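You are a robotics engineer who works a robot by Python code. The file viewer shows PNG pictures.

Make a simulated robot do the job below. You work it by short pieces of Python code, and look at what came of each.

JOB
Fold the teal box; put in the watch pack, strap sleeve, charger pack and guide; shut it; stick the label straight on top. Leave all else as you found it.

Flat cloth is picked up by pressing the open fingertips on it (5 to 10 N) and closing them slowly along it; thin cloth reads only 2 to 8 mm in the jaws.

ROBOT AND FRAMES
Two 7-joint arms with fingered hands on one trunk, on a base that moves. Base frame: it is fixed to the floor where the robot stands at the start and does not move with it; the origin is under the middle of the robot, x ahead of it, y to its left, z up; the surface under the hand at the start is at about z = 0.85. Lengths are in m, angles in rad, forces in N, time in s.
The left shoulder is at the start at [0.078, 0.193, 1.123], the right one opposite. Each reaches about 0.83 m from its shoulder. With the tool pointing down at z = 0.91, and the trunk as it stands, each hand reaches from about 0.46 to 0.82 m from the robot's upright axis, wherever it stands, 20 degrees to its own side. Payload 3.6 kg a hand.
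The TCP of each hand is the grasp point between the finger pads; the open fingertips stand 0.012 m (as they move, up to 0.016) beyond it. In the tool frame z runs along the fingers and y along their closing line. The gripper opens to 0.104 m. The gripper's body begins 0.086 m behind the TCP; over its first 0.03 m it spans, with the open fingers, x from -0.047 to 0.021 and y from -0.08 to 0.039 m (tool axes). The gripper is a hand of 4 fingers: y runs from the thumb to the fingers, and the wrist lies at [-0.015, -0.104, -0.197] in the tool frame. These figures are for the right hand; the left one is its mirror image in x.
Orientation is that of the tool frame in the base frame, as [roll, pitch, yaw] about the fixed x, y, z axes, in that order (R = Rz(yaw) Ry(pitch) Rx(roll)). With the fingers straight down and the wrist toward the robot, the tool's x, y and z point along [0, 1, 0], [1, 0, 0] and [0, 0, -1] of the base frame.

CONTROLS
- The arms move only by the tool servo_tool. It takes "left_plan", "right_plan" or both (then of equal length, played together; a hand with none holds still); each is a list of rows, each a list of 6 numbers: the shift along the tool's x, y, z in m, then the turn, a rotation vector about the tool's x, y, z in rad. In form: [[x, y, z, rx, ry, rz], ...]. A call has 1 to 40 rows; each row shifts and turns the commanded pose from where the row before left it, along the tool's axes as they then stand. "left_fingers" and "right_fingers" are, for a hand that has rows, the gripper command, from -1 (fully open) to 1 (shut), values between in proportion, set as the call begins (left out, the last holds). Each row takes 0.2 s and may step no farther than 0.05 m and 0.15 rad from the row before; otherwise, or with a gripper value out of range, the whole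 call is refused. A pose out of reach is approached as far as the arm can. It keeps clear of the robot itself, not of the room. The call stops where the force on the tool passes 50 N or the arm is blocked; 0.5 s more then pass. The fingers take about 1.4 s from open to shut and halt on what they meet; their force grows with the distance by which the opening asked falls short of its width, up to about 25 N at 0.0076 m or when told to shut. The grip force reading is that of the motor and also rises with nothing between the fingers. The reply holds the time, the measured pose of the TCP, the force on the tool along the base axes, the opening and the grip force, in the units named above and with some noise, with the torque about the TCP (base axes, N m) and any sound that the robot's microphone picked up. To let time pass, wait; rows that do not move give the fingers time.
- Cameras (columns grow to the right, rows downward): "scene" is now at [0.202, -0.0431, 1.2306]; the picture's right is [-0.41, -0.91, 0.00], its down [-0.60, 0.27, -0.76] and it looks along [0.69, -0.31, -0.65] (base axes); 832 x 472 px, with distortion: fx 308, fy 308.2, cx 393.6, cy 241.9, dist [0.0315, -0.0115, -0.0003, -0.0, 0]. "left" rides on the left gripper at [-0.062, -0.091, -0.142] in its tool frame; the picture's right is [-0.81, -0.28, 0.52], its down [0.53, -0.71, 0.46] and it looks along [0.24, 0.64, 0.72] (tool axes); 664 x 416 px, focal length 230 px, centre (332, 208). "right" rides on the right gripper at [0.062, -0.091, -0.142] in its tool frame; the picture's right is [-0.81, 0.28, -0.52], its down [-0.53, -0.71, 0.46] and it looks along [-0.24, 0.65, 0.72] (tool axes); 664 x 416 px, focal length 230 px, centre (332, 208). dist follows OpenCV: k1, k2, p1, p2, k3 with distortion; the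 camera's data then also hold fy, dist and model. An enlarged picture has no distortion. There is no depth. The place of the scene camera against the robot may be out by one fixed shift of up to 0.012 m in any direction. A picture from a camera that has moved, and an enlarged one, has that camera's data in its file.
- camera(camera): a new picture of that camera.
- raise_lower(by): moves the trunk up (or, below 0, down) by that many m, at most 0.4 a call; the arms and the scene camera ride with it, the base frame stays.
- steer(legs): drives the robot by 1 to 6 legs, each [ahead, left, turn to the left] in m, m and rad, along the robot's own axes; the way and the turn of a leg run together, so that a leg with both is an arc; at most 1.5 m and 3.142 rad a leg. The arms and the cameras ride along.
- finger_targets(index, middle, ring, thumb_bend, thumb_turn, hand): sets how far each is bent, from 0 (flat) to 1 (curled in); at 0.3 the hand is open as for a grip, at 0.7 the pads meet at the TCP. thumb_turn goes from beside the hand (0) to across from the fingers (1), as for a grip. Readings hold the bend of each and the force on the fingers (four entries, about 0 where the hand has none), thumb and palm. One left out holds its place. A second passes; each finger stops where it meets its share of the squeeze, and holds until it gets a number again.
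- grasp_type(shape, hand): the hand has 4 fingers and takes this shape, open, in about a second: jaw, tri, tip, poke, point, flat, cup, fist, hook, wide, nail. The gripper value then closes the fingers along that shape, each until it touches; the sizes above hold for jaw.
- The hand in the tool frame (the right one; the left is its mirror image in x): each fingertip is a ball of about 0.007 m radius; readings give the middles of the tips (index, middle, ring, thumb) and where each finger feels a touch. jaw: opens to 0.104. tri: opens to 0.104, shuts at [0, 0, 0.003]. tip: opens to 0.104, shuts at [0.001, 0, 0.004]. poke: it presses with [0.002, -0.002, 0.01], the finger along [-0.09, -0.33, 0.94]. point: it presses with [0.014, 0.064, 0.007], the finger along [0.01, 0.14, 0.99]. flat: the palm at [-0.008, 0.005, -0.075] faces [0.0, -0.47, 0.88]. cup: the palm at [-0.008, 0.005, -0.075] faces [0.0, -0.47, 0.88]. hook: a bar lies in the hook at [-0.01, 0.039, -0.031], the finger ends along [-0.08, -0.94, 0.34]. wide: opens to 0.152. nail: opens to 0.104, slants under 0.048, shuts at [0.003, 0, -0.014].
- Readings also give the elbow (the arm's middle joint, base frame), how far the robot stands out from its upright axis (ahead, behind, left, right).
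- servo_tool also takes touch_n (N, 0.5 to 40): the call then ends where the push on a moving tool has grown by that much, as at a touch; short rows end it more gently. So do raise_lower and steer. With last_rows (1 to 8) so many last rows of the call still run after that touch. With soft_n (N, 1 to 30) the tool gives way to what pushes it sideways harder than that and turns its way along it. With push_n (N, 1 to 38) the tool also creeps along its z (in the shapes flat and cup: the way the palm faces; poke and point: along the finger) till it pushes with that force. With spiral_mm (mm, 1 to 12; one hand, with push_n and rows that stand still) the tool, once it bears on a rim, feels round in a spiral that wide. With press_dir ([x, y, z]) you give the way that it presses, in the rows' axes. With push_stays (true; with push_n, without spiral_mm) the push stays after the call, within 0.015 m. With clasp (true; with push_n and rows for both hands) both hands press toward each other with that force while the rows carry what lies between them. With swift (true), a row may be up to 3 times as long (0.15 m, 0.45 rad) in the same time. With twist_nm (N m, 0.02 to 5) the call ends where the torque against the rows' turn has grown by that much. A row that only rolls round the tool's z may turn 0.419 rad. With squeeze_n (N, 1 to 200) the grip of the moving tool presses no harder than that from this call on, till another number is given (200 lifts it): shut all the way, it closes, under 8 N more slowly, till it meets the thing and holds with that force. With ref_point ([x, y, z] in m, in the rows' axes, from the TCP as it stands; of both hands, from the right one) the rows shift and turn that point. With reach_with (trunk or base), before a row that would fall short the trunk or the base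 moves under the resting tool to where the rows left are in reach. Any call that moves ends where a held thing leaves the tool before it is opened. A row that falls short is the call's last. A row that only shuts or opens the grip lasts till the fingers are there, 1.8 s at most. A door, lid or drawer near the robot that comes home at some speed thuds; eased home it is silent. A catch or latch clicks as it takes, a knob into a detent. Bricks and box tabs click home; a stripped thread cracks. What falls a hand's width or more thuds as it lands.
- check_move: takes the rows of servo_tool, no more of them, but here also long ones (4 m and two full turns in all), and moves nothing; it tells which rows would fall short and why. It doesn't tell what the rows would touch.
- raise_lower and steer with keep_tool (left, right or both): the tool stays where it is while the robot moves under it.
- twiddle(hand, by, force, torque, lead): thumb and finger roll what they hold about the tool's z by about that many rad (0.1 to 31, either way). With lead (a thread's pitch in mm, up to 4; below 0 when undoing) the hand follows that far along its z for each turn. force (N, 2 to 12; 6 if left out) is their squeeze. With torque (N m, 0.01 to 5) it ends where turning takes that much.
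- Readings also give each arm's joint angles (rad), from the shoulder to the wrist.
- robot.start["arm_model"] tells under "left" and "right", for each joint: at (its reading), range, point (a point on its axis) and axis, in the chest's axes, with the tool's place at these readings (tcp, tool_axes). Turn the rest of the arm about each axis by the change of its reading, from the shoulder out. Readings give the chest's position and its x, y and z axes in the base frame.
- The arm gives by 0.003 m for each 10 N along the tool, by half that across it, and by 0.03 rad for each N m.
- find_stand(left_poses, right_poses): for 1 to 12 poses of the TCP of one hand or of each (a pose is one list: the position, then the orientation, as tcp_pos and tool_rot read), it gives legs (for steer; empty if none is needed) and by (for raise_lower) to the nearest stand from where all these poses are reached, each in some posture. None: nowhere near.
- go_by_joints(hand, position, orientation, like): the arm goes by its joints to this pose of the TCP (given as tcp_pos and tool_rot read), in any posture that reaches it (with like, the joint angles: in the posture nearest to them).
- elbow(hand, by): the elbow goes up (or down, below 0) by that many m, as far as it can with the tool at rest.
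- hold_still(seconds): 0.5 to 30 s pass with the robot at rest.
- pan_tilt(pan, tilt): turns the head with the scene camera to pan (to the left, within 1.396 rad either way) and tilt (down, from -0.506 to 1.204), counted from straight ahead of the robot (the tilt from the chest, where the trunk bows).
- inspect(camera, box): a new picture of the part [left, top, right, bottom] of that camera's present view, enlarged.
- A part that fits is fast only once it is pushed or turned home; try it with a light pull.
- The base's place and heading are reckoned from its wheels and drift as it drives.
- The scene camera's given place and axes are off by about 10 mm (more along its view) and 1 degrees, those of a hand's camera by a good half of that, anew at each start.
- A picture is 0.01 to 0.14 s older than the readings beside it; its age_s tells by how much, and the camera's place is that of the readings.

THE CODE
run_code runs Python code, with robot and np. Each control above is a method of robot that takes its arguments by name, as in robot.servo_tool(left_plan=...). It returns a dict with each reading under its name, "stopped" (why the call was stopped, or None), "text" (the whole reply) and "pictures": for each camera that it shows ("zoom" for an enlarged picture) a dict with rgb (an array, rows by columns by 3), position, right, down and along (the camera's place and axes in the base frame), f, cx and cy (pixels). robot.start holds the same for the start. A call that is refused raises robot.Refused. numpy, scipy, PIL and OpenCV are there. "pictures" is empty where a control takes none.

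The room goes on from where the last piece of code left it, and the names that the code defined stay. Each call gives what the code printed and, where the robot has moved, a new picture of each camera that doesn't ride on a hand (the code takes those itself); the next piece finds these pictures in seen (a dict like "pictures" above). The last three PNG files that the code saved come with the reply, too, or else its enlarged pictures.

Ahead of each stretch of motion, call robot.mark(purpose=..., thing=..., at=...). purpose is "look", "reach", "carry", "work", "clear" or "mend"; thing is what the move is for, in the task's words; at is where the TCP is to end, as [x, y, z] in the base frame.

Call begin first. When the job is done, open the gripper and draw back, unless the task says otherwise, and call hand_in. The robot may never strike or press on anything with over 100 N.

Request:
begin()

```text
The code runs in /workdir/runs/start0.
time_s: 0.0
left_tcp_pos: [0.5638, 0.1461, 0.9503]
left_tool_rot: [-3.141, -0.001, 1.571]
left_ft_force: [0.5, 0.0, 0.2]
left_wrist_torque: [0.02, -0.05, -0.02]
left_finger_gap: 0.1037
left_grip_force: 0.1
left_shape: jaw
left_bend: [0.3, 0.3, 0.3, 0.3, 0.97]
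left_finger forces: [0.2, 0.1, 0.0, 0.1, 0.0, 0.0]
left_fingertips: [[-0.0066, 0.0583, 0.0031], [0.0106, 0.0589, 0.0047], [0.0283, 0.0598, -0.0001], [-0.0002, -0.0589, 0.002]]
left_joint angles: [1.304, 0.237, -0.288, 1.963, 0.283, -1.99, 0.387]
left_elbow: [0.308, 0.2588, 0.9178]
right_tcp_pos: [0.5275, -0.2712, 1.0051]
right_tool_rot: [-3.141, 0.001, 1.57]
right_ft_force: [-0.1, -0.1, 0.0]
right_wrist_torque: [-0.04, 0.01, 0.02]
right_finger_gap: 0.1035
right_grip_force: 0.1
right_shape: jaw
right_bend: [0.3, 0.3, 0.3, 0.3, 0.97]
right_finger forces: [0.1, 0.0, 0.0, 0.0, 0.1, 0.0]
right_fingertips: [[0.006, 0.0581, 0.0028], [-0.0107, 0.0582, 0.004], [-0.0281, 0.0587, 0.0003], [0.0005, -0.0589, 0.0023]]
right_joint angles: [1.555, 1.028, -0.579, 2.037, -2.091, 1.662, -2.447]
right_elbow: [0.2398, -0.4505, 1.0498]
trunk travel left (down, up): [-0.356, 0.181]
robot x, y, heading: [-0.0011, 0.0002, 0.003]
stands out: [0.639, 0.272, 0.321, 0.53]
chest position: [0.0606, -0.0008, 1.1334]
chest axes: [[0.8545, 0.0, -0.5195], [0.0, 1.0, 0.0], [0.5195, 0.0, 0.8545]]
head pan, tilt: [-0.424, 0.712]
at 0 s; pictures: scene
```

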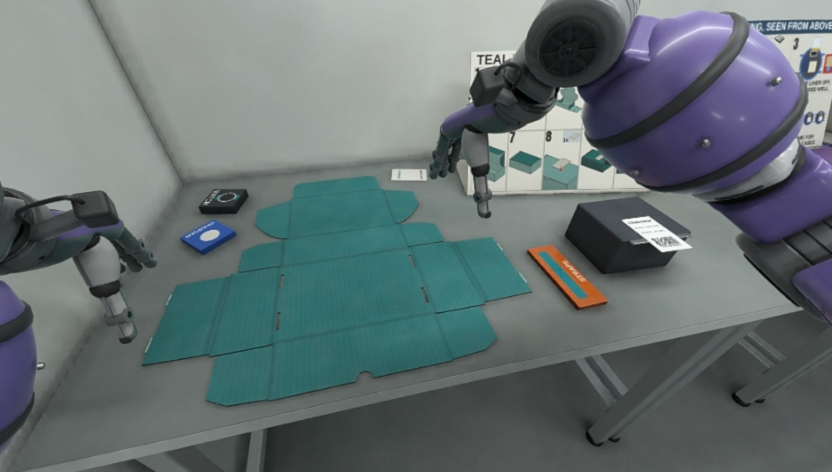

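```python
import numpy as np, cv2
from PIL import Image
print(robot.start.keys())
for k,v in robot.start.items():
    if k not in('pictures','text'): print(k, v)
p=robot.start['pictures']['scene']
print({k:v for k,v in p.items() if k!='rgb'})
def save(pic,name):
    Image.fromarray(np.asarray(pic['rgb']).astype(np.uint8)).save(name)
r=robot.camera(camera='left'); save(r['pictures']['left'],'l.png'); L0=r['pictures']['left']
r=robot.camera(camera='right'); save(r['pictures']['right'],'r.png'); R0=r['pictures']['right']
r=robot.inspect(camera='scene',box=[130,150,560,420]); print(r['text']); save(r['pictures']['zoom'],'z.png'); Z0=r['pictures']['zoom']
print({k:v for k,v in Z0.items() if k!='rgb'},Z0['rgb'].shape)
```

```text
dict_keys(['stopped', 'text', 'time_s', 'left_tcp_pos', 'left_tool_rot', 'left_ft_force', 'left_wrist_torque', 'left_finger_gap', 'left_grip_force', 'left_shape', 'left_bend', 'left_finger forces', 'left_fingertips', 'left_joint angles', 'left_elbow', 'right_tcp_pos', 'right_tool_rot', 'right_ft_force', 'right_wrist_torque', 'right_finger_gap', 'right_grip_force', 'right_shape', 'right_bend', 'right_finger forces', 'right_fingertips', 'right_joint angles', 'right_elbow', 'trunk travel left (down, up)', 'robot x, y, heading', 'stands out', 'chest position', 'chest axes', 'head pan, tilt', 'pictures', 'arm_model'])
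stopped None
time_s 0.0
left_tcp_pos [0.5638, 0.1461, 0.9503]
left_tool_rot [-3.141, -0.001, 1.571]
left_ft_force [0.5, 0.0, 0.2]
left_wrist_torque [0.02, -0.05, -0.02]
left_finger_gap 0.1037
left_grip_force 0.1
left_shape jaw
left_bend [0.3, 0.3, 0.3, 0.3, 0.97]
left_finger forces [0.2, 0.1, 0.0, 0.1, 0.0, 0.0]
left_fingertips [[-0.0066, 0.0583, 0.0031], [0.0106, 0.0589, 0.0047], [0.0283, 0.0598, -0.0001], [-0.0002, -0.0589, 0.002]]
left_joint angles [1.304, 0.237, -0.288, 1.963, 0.283, -1.99, 0.387]
left_elbow [0.308, 0.2588, 0.9178]
right_tcp_pos [0.5275, -0.2712, 1.0051]
right_tool_rot [-3.141, 0.001, 1.57]
right_ft_force [-0.1, -0.1, 0.0]
right_wrist_torque [-0.04, 0.01, 0.02]
right_finger_gap 0.1035
right_grip_force 0.1
right_shape jaw
right_bend [0.3, 0.3, 0.3, 0.3, 0.97]
right_finger forces [0.1, 0.0, 0.0, 0.0, 0.1, 0.0]
right_fingertips [[0.006, 0.0581, 0.0028], [-0.0107, 0.0582, 0.004], [-0.0281, 0.0587, 0.0003], [0.0005, -0.0589, 0.0023]]
right_joint angles [1.555, 1.028, -0.579, 2.037, -2.091, 1.662, -2.447]
right_elbow [0.2398, -0.4505, 1.0498]
trunk travel left (down, up) [-0.356, 0.181]
robot x, y, heading [-0.0011, 0.0002, 0.003]
stands out [0.639, 0.272, 0.321, 0.53]
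chest position [0.0606, -0.0008, 1.1334]
chest axes [[0.8545, 0.0, -0.5195], [0.0, 1.0, 0.0], [0.5195, 0.0, 0.8545]]
head pan, tilt [-0.424, 0.712]
arm_model {'left': {'at': [1.30394, 0.23719, -0.28885, 1.96297, 0.28362, -1.98968, 0.38816], 'range': [[-1.15192, 2.96706], [-0.40143, 2.56563], [-2.56563, 2.56563], [0.03491, 2.51327], [-2.86234, 2.86234], [-2.00713, 2.00713], [-3.00197, 3.00197]], 'point': [[0.02, 0.1246, 0.0], [0.02, 0.1926, 0.0], [0.1078, 0.2146, -0.024], [0.3218, 0.2578, -0.0535], [0.3446, 0.2292, 0.0359], [0.3319, 0.1615, 0.2193], [0.383, 0.1615, 0.1989]], 'axis': [[0.0, -1.0, 0.0], [0.2637, 0.0, 0.9646], [-0.9376, -0.2349, 0.2563], [0.1421, -0.9318, -0.3341], [0.065, 0.3456, -0.9361], [-0.1399, -0.9257, -0.3515], [-0.9291, 0.0, 0.3699]], 'slides': [False, False, False, False, False, False, False], 'tcp': [0.5236, 0.1465, 0.105], 'tool_axes': [[-0.0001, 1.0, -0.0001], [0.8545, 0.0002, 0.5194], [0.5194, -0.0001, -0.8545]]}, 'right': {'at': [1.55526, 1.02748, -0.58015, 2.03628, -2.09143, 1.6612, -2.44713], 'range': [[-1.15192, 2.96706], [-0.40143, 2.56563], [-2.56563, 2.56563], [0.03491, 2.51327], [-2.86234, 2.86234], [-2.00713, 2.00713], [-3.00197, 3.00197]], 'point': [[0.02, -0.1246, 0.0], [0.02, -0.1926, 0.0], [0.0684, -0.2727, -0.0008], [0.1953, -0.4514, 0.0217], [0.2334, -0.4113, 0.1009], [0.2724, -0.2864, 0.2467], [0.3235, -0.2864, 0.2264]], 'axis': [[0.0, -1.0, 0.0], [-0.0156, 0.0, -0.9999], [0.5169, -0.856, -0.008], [-0.7074, -0.4324, 0.5592], [0.1988, 0.6374, 0.7444], [-0.2365, 0.7683, -0.5947], [0.9293, 0.0001, -0.3694]], 'slides': [False, False, False, False, False, False, False], 'tcp': [0.4641, -0.2714, 0.1325], 'tool_axes': [[-0.0001, 1.0, -0.0001], [0.8543, 0.0002, 0.5198], [0.5198, 0.0, -0.8543]]}}
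{'position': array([ 0.202 , -0.0431,  1.2306]), 'right': array([-0.4108, -0.9117,  0.    ]), 'down': array([-0.5956,  0.2683, -0.7572]), 'along': array([ 0.6903, -0.311 , -0.6532]), 'f': 308.0, 'cx': 393.6, 'cy': 241.9, 'fy': 308.2, 'dist': array([ 0.0315, -0.0115, -0.0003, -0.    ,  0.    ]), 'model': 'radial', 'age_s': 0.024}
1.77 times; it has an f, cx and cy of its own
{'position': array([ 0.202 , -0.0431,  1.2306]), 'right': array([-0.4108, -0.9117,  0.    ]), 'down': array([-0.5956,  0.2683, -0.7572]), 'along': array([ 0.6903, -0.311 , -0.6532]), 'f': 544.7, 'cx': 499.3, 'cy': 161.7, 'age_s': 0.024} (474, 832, 3)
at 0 s; pictures: l.png, r.png, z.png
```

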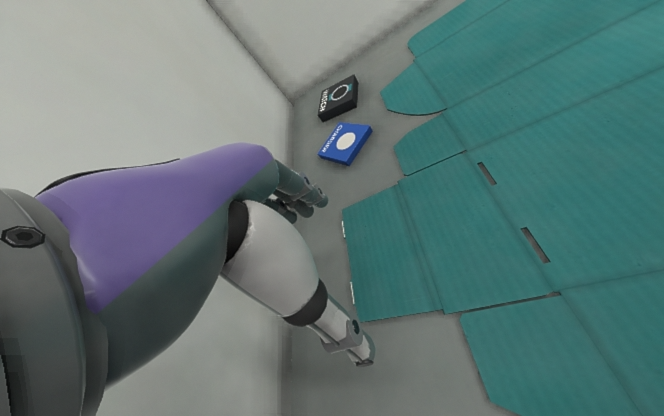

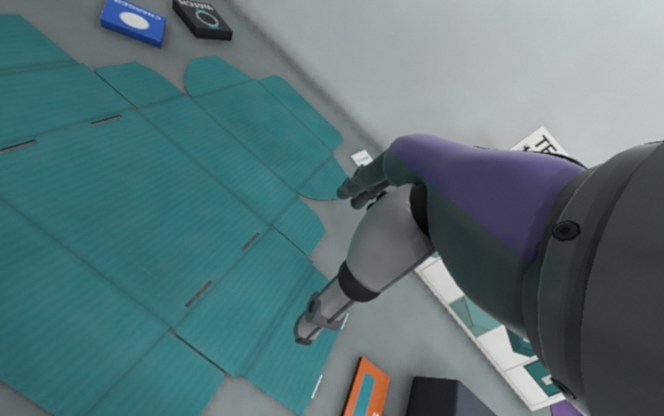

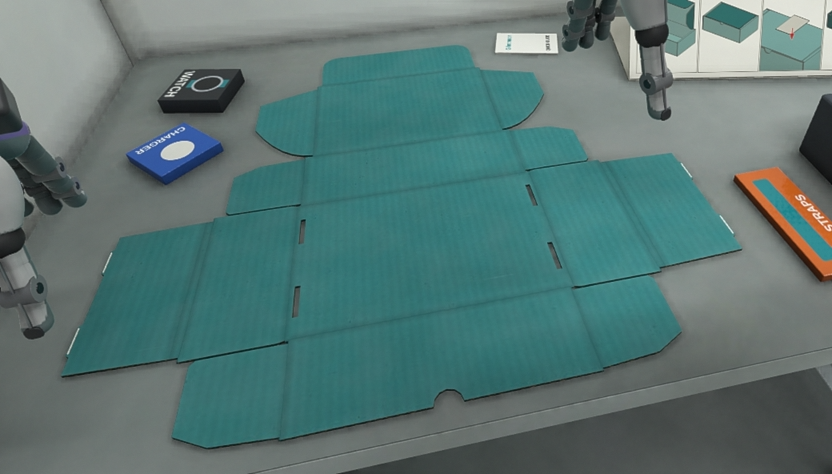

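```python
def zoom(cam,box,name):
    r=robot.inspect(camera=cam,box=box); z=r['pictures']['zoom']; save(z,name); return z
z=zoom('scene',[450,40,700,210],'z1.png')
z=zoom('scene',[700,0,832,150],'z2.png')
z=zoom('scene',[510,180,720,320],'z3.png')
```

```text
at 0 s; pictures: z1.png, z2.png, z3.png
```

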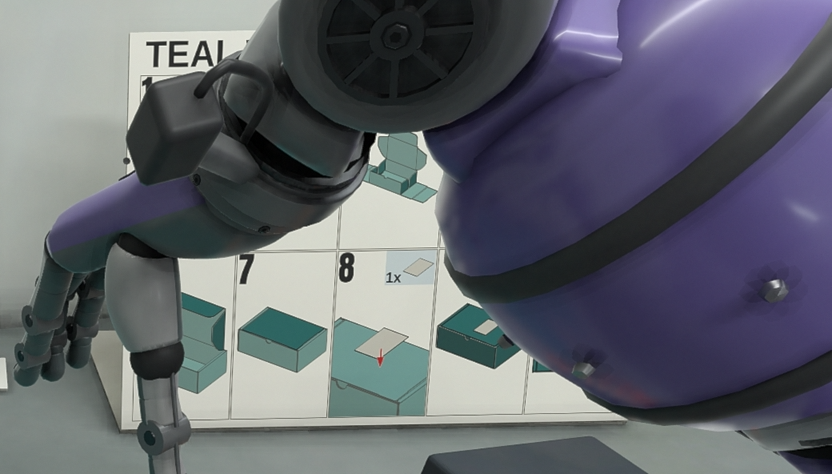

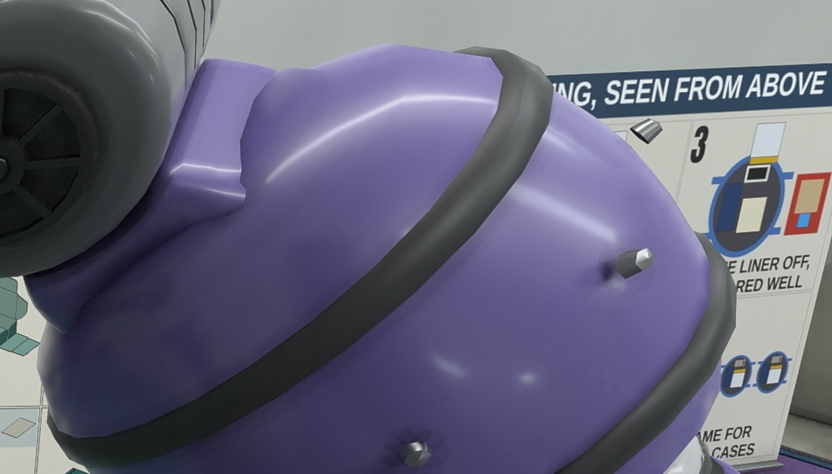

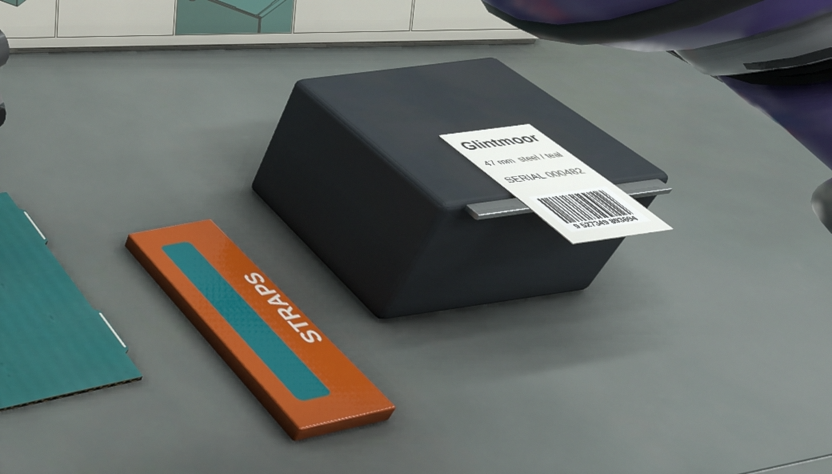

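```python
from scipy.spatial.transform import Rotation as Rot
def ray(p,uv):
    u,v=uv
    fx=p['f']; fy=p.get('fy',fx)
    if 'dist' in p and p['dist'] is not None:
        K=np.array([[fx,0,p['cx']],[0,fy,p['cy']],[0,0,1.]])
        x,y=cv2.undistortPoints(np.array([[[u,v]]],float),K,np.array(p['dist'],float))[0,0]
    else:
        x=(u-p['cx'])/fx; y=(v-p['cy'])/fy
    d=x*np.array(p['right'])+y*np.array(p['down'])+np.array(p['along'])
    return np.array(p['position'],float),d/np.linalg.norm(d)
def onz(p,uv,z):
    o,d=ray(p,uv); return o+d*(z-o[2])/d[2]
def proj(p,X):
    X=np.atleast_2d(X)-np.array(p['position'])
    x=X@np.array(p['right']); y=X@np.array(p['down']); z=X@np.array(p['along'])
    x=x/z;y=y/z
    if 'dist' in p and p['dist'] is not None:
        k1,k2,p1,p2,k3=p['dist']; r2=x*x+y*y
        s=1+k1*r2+k2*r2**2+k3*r2**3
        x,y=x*s+2*p1*x*y+p2*(r2+2*x*x), y*s+p1*(r2+2*y*y)+2*p2*x*y
    return np.stack([p['cx']+p['f']*x,p['cy']+p.get('fy',p['f'])*y],-1)
def tri(obs):
    A=np.zeros((3,3));b=np.zeros(3)
    for p,uv in obs:
        o,d=ray(p,uv);M=np.eye(3)-np.outer(d,d);A+=M;b+=M@o
    X=np.linalg.solve(A,b)
    return X,[np.linalg.norm(np.cross(X-ray(p,uv)[0],ray(p,uv)[1])) for p,uv in obs]
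def ortho(p,z,x0,x1,y0,y1,res=0.001,name=None,grid=0.05):
    xs=np.arange(x1,x0,-res); ys=np.arange(y1,y0,-res)
    X,Y=np.meshgrid(xs,ys,indexing='ij')
    P=np.stack([X.ravel(),Y.ravel(),np.full(X.size,z)],1)
    uv=proj(p,P).reshape(*X.shape,2).astype(np.float32)
    behind=((P-np.array(p['position']))@np.array(p['along'])<=0).reshape(X.shape)
    uv[behind]=-10
    im=cv2.remap(np.asarray(p['rgb']).astype(np.uint8),uv[...,0],uv[...,1],cv2.INTER_CUBIC)
    im=np.ascontiguousarray(im)
    if grid:
        for x in np.arange(np.ceil(x0/grid)*grid,x1,grid):
            i=int(round((x1-x)/res)); cv2.line(im,(0,i),(12,i),(255,255,0),1); cv2.putText(im,'%.2f'%x,(14,i+4),0,0.38,(255,255,0),1)
            for y in np.arange(np.ceil(y0/grid)*grid,y1,grid):
                j=int(round((y1-y)/res)); cv2.drawMarker(im,(j,i),(255,255,0),cv2.MARKER_CROSS,5,1)
        for y in np.arange(np.ceil(y0/grid)*grid,y1,grid):
            j=int(round((y1-y)/res)); cv2.putText(im,'%.2f'%y,(j-16,12),0,0.38,(255,255,0),1)
    if name: Image.fromarray(im).save(name)
    return im
np.set_printoptions(precision=4,suppress=True,linewidth=150)
S0=robot.start['pictures']['scene']
ortho(S0,0.85,0.3,1.1,-0.75,0.35,0.001,'o1.png')
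ortho(L0,0.85,0.3,1.1,-0.75,0.35,0.001,'o2.png')
ortho(R0,0.85,0.3,1.1,-0.75,0.35,0.001,'o3.png')
print({k:v for k,v in L0.items() if k!='rgb'});print({k:v for k,v in R0.items() if k!='rgb'})
```

```text
{'position': array([0.4729, 0.0844, 1.093 ]), 'right': array([-0.2741, -0.8109, -0.5171]), 'down': array([-0.7137,  0.5319, -0.4558]), 'along': array([ 0.6446,  0.2442, -0.7245]), 'f': 229.7, 'cx': 332.0, 'cy': 208.0, 'age_s': 0.02}
{'position': array([ 0.4355, -0.2085,  1.1475]), 'right': array([ 0.2745, -0.8111,  0.5165]), 'down': array([-0.7134, -0.5319, -0.4561]), 'along': array([ 0.6447, -0.2432, -0.7247]), 'f': 229.7, 'cx': 332.0, 'cy': 208.0, 'age_s': 0.026}
at 0 s; pictures: o1.png, o2.png, o3.png
```

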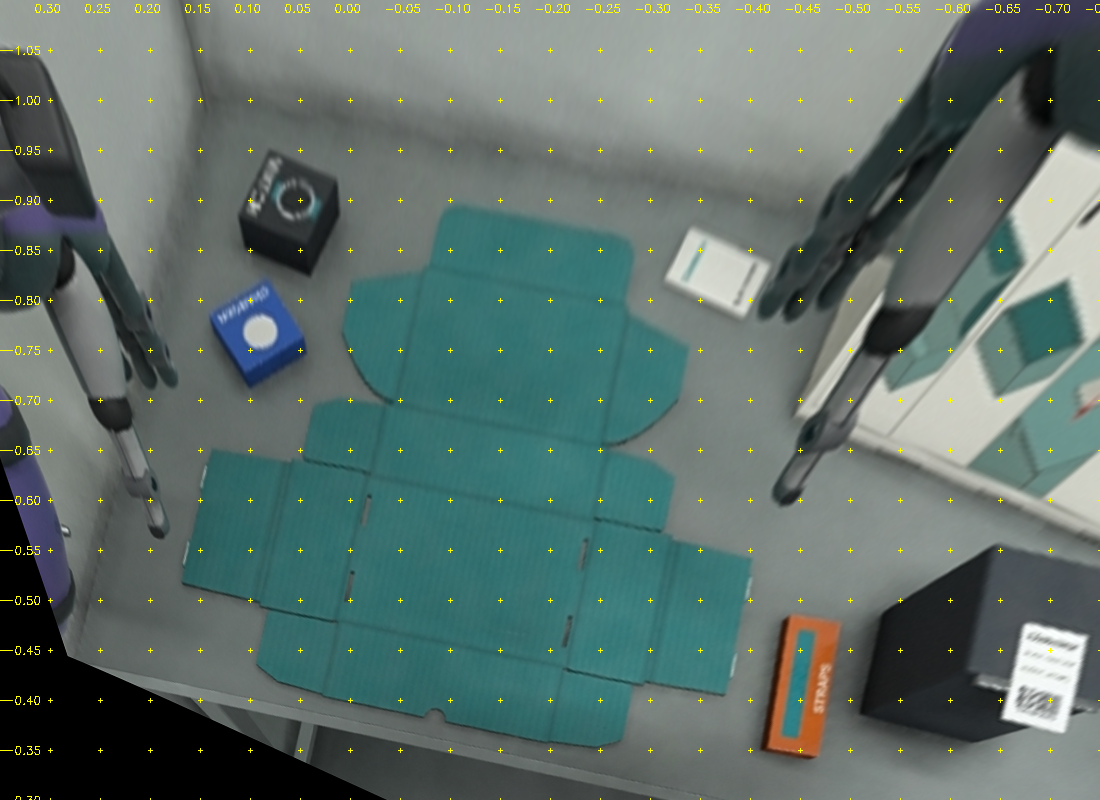

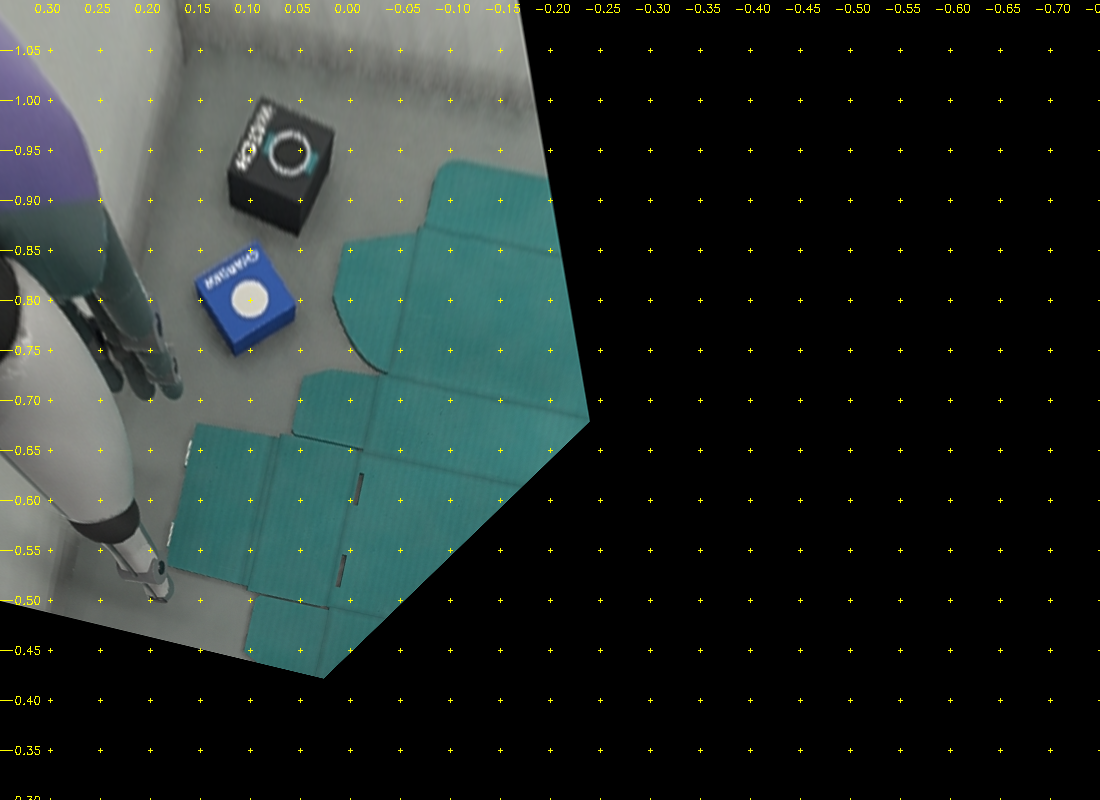

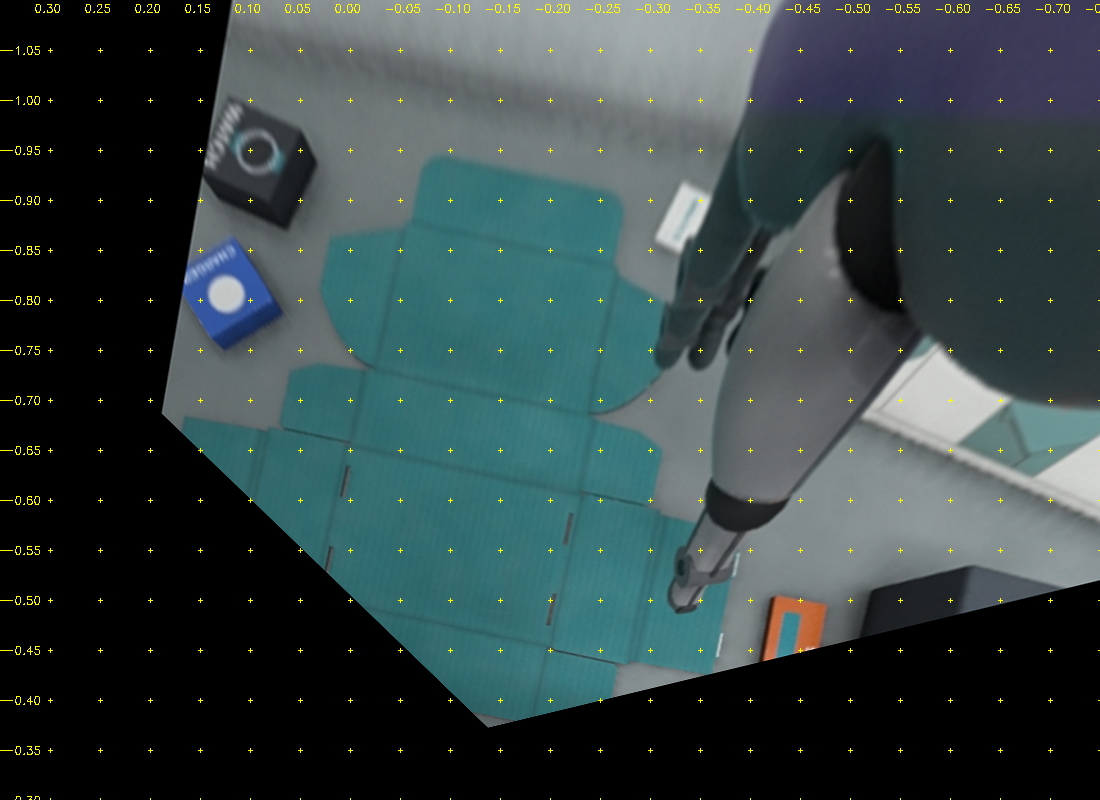

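```python
Za=zoom('scene',[135,260,305,415],'z1.png')
Zb=zoom('scene',[400,210,545,370],'z2.png')
Zc=zoom('scene',[240,160,450,280],'z3.png')
```

```text
at 0 s; pictures: z1.png, z2.png, z3.png
```

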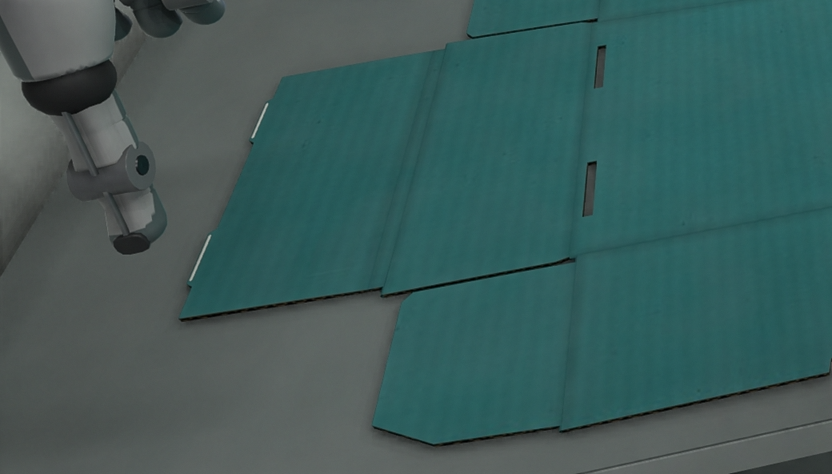

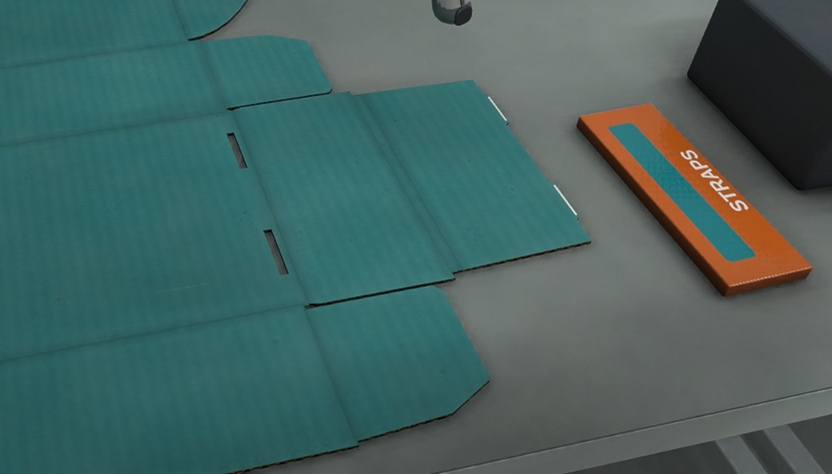

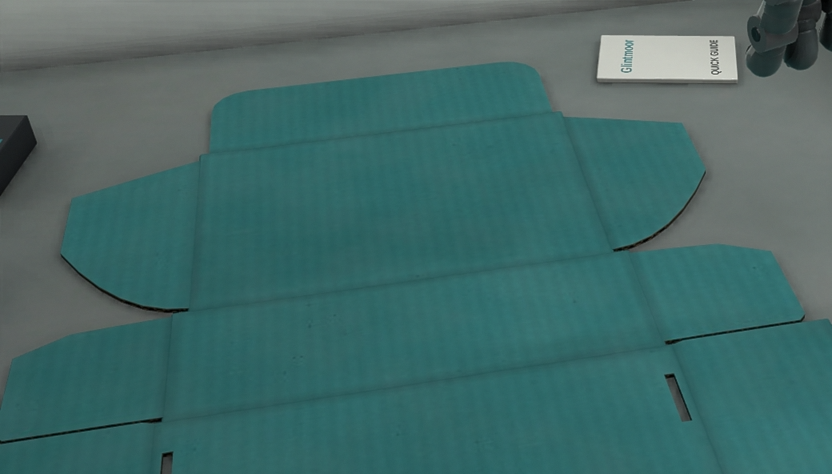

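```python
Zd=zoom('left',[320,170,520,340],'z1.png')
Ze=zoom('left',[300,50,470,190],'z2.png')
Zf=zoom('right',[160,200,400,416],'z3.png')
```

```text
at 0 s; pictures: z1.png, z2.png, z3.png
```

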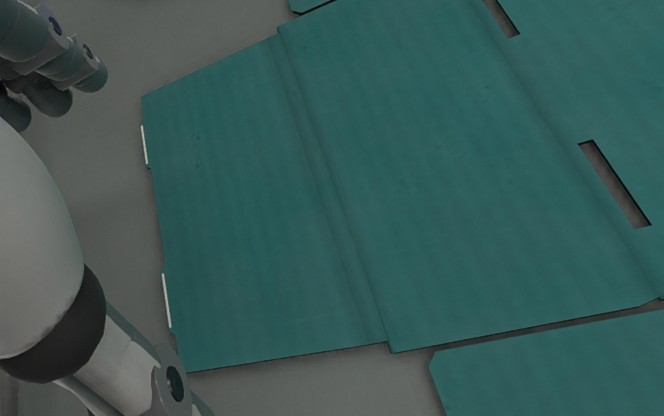

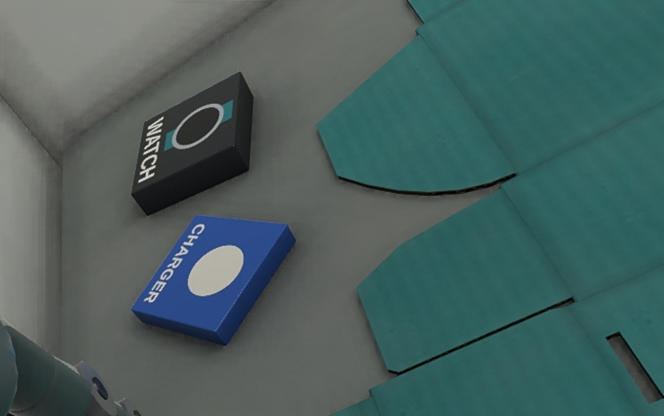

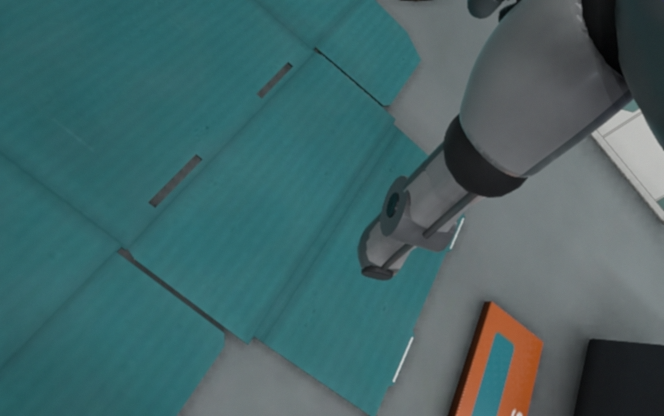

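```python
def pose(r,h):
    return np.array(r[h+'_tcp_pos'],float), Rot.from_euler('xyz',r[h+'_tool_rot']).as_matrix()
def tips(r,h):
    p,R=pose(r,h); return np.array(r[h+'_fingertips'])@R.T+p
st=robot.start
for h in('left','right'):
    print(h,tips(st,h)); print(proj(S0,tips(st,h)))
def mark_on(z,X,name,rad=0.007):
    im=np.ascontiguousarray(np.asarray(z['rgb']).astype(np.uint8)).copy()
    X=np.atleast_2d(X)
    for x,uv in zip(X,proj(z,X)):
        d=(x-z['position'])@z['along']
        if d>0 and np.abs(uv).max()<5000:
            cv2.circle(im,(int(round(uv[0])),int(round(uv[1]))),max(2,int(z['f']*rad/d)),(255,0,0),1)
    Image.fromarray(im).save(name)
Zl=zoom('scene',[70,220,210,355],'z1.png'); mark_on(Zl,tips(st,'left'),'z1.png'); print(proj(Zl,tips(st,'left')))
Zr=zoom('scene',[400,130,540,230],'z2.png'); mark_on(Zr,tips(st,'right'),'z2.png'); print(proj(Zr,tips(st,'right')))
mark_on(L0,tips(st,'left'),'z3.png')
```

```text
left [[0.6221 0.1395 0.9472]
 [0.6227 0.1567 0.9456]
 [0.6236 0.1744 0.9504]
 [0.5049 0.1459 0.9483]]
[[140.0412 251.8709]
 [125.3138 256.0986]
 [106.9108 256.8265]
 [115.5324 320.6176]]
right [[ 0.5856 -0.2652  1.0023]
 [ 0.5857 -0.282   1.0011]
 [ 0.5862 -0.2993  1.0048]
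 [ 0.4686 -0.2707  1.0028]]
[[422.3226 168.2477]
 [431.5662 166.8385]
 [441.1519 162.4285]
 [468.5193 205.6311]]
[[414.4556 111.8639]
 [364.049  126.6078]
 [301.1028 129.1117]
 [331.1952 351.5204]]
[[191.0621 180.1876]
 [234.8994 173.5982]
 [280.2903 152.8649]
 [410.3329 357.5796]]
at 0 s; pictures: z1.png, z2.png, z3.png
```

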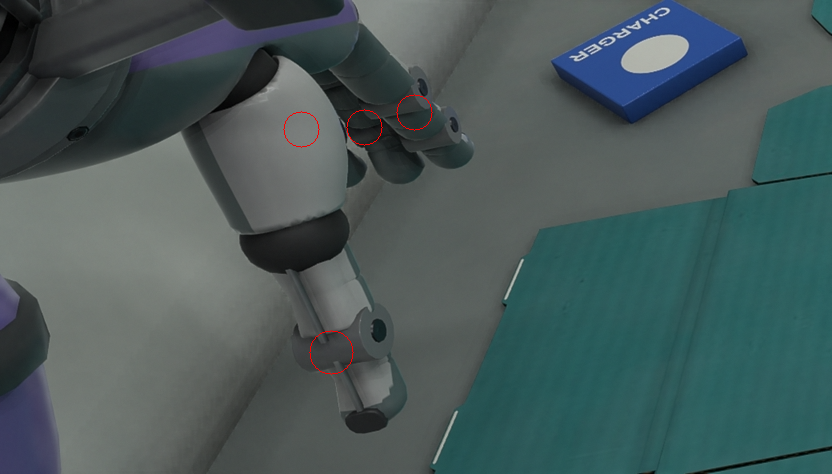

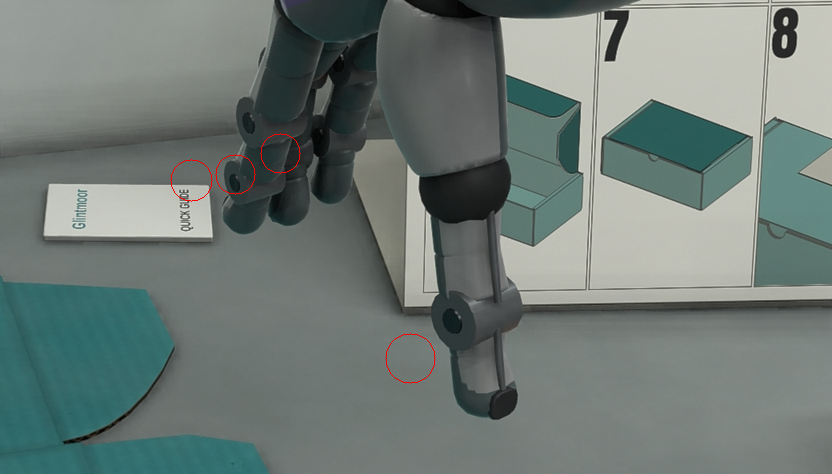

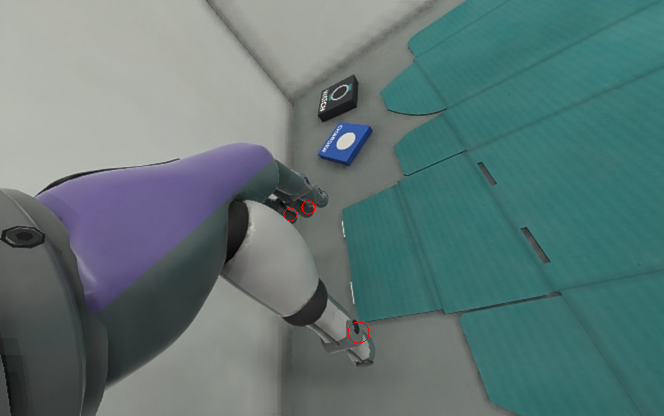

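```python
ZLt=zoom('left',[250,160,350,230],'z1.png'); mark_on(ZLt,tips(st,'left'),'z1.png'); print(proj(ZLt,tips(st,'left')))
ZLt2=zoom('left',[300,310,410,380],'z2.png'); mark_on(ZLt2,tips(st,'left'),'z2.png'); print(proj(ZLt2,tips(st,'left')))
ZRt=zoom('right',[240,160,440,360],'z3.png'); mark_on(ZRt,tips(st,'right'),'z3.png'); print(proj(ZRt,tips(st,'right')))
print(ZLt['f'],ZLt2['f'],ZRt['f'])
```

```text
[[ 457.6914  217.4961]
 [ 377.2614  277.5955]
 [ 273.32    317.9934]
 [ 679.3935 1022.0954]]
[[ 130.7914 -674.0039]
 [  50.3614 -613.9045]
 [ -53.58   -573.5066]
 [ 352.4935  130.5954]]
[[342.4433  76.2131]
 [369.8758  97.0026]
 [404.1101 112.497 ]
 [263.9326 354.8721]]
1365.1 1365.1 477.8
at 0 s; pictures: z1.png, z2.png, z3.png
```

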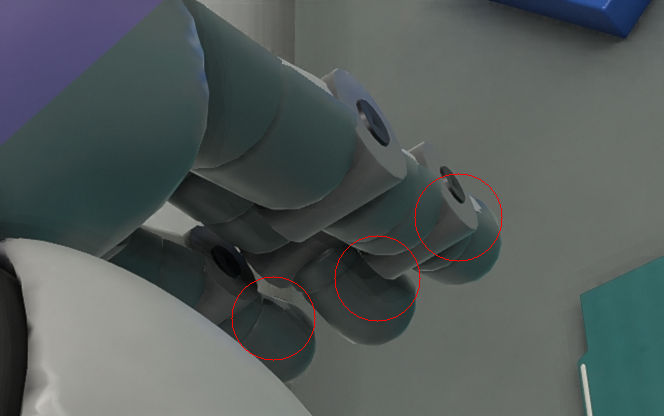

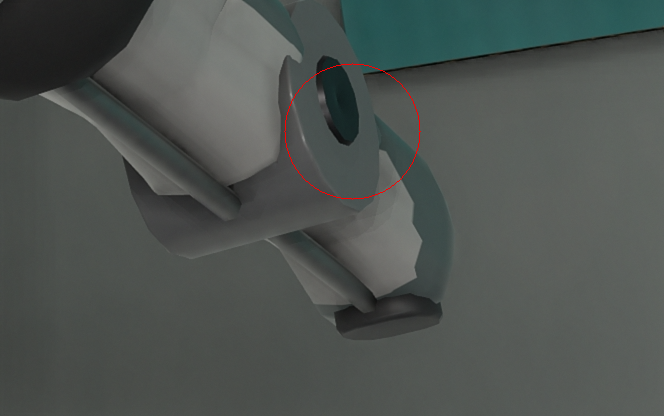

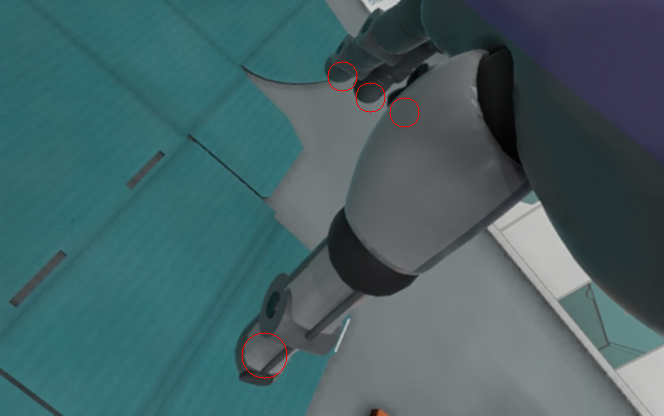

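```python
def tiles(cam,box,nx,ny,ov=6):
    l,t,r_,b=box; out=[]
    for i in range(nx):
        for j in range(ny):
            bx=[l+(r_-l)*i/nx-ov,t+(b-t)*j/ny-ov,l+(r_-l)*(i+1)/nx+ov,t+(b-t)*(j+1)/ny+ov]
            W,H=(832,472) if cam=='scene' else (664,416)
            bx=[int(max(0,bx[0])),int(max(0,bx[1])),int(min(W,bx[2])),int(min(H,bx[3]))]
            out.append(robot.inspect(camera=cam,box=bx)['pictures']['zoom'])
    return out
def orthoM(ps,z,x0,x1,y0,y1,res=0.001,T=None):
    xs=x1-res*np.arange(int(round((x1-x0)/res))); ys=y1-res*np.arange(int(round((y1-y0)/res)))
    X,Y=np.meshgrid(xs,ys,indexing='ij')
    P=np.stack([X.ravel(),Y.ravel(),np.full(X.size,z)],1)
    if T is not None: P=T(P)
    out=np.zeros((*X.shape,3),np.uint8); best=np.zeros(X.shape)
    for p in ps:
        uv=proj(p,P).reshape(*X.shape,2).astype(np.float32)
        H,W=p['rgb'].shape[:2]
        m=np.minimum(np.minimum(uv[...,0],W-1-uv[...,0]),np.minimum(uv[...,1],H-1-uv[...,1]))
        m[((P-np.array(p['position']))@np.array(p['along'])<=0).reshape(X.shape)]=-1
        im=cv2.remap(np.asarray(p['rgb']).astype(np.uint8),uv[...,0],uv[...,1],cv2.INTER_LINEAR)
        k=m>best; out[k]=im[k]; best[k]=m[k]
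    return out
def gridon(im,x0,x1,y0,y1,res,grid=0.05):
    im=np.ascontiguousarray(im).copy()
    for x in np.arange(np.ceil(x0/grid)*grid,x1,grid):
        i=int(round((x1-x)/res)); cv2.putText(im,'%.2f'%x,(2,i+4),0,0.38,(255,255,0),1)
        for y in np.arange(np.ceil(y0/grid)*grid,y1,grid):
            j=int(round((y1-y)/res)); cv2.drawMarker(im,(j,i),(255,255,0),cv2.MARKER_CROSS,5,1)
    for y in np.arange(np.ceil(y0/grid)*grid,y1,grid):
        j=int(round((y1-y)/res)); cv2.putText(im,'%.2f'%y,(j-16,12),0,0.38,(255,255,0),1)
    return im
TS=tiles('scene',[130,160,700,420],4,3); TL=tiles('left',[300,0,664,416],3,4); TR=tiles('right',[0,0,480,416],3,4)
import os,glob
B=(0.33,1.0,-0.52,0.22)
OS=orthoM(TS,0.85,*B,0.0005); OL=orthoM(TL,0.85,*B,0.0005); OR=orthoM(TR,0.85,*B,0.0005)
for n,o in(('o1.png',OS),('o2.png',OL),('o3.png',OR)): Image.fromarray(gridon(o,*B,0.0005)).save(n)
```

```text
at 0 s; pictures: o1.png, o2.png, o3.png
```

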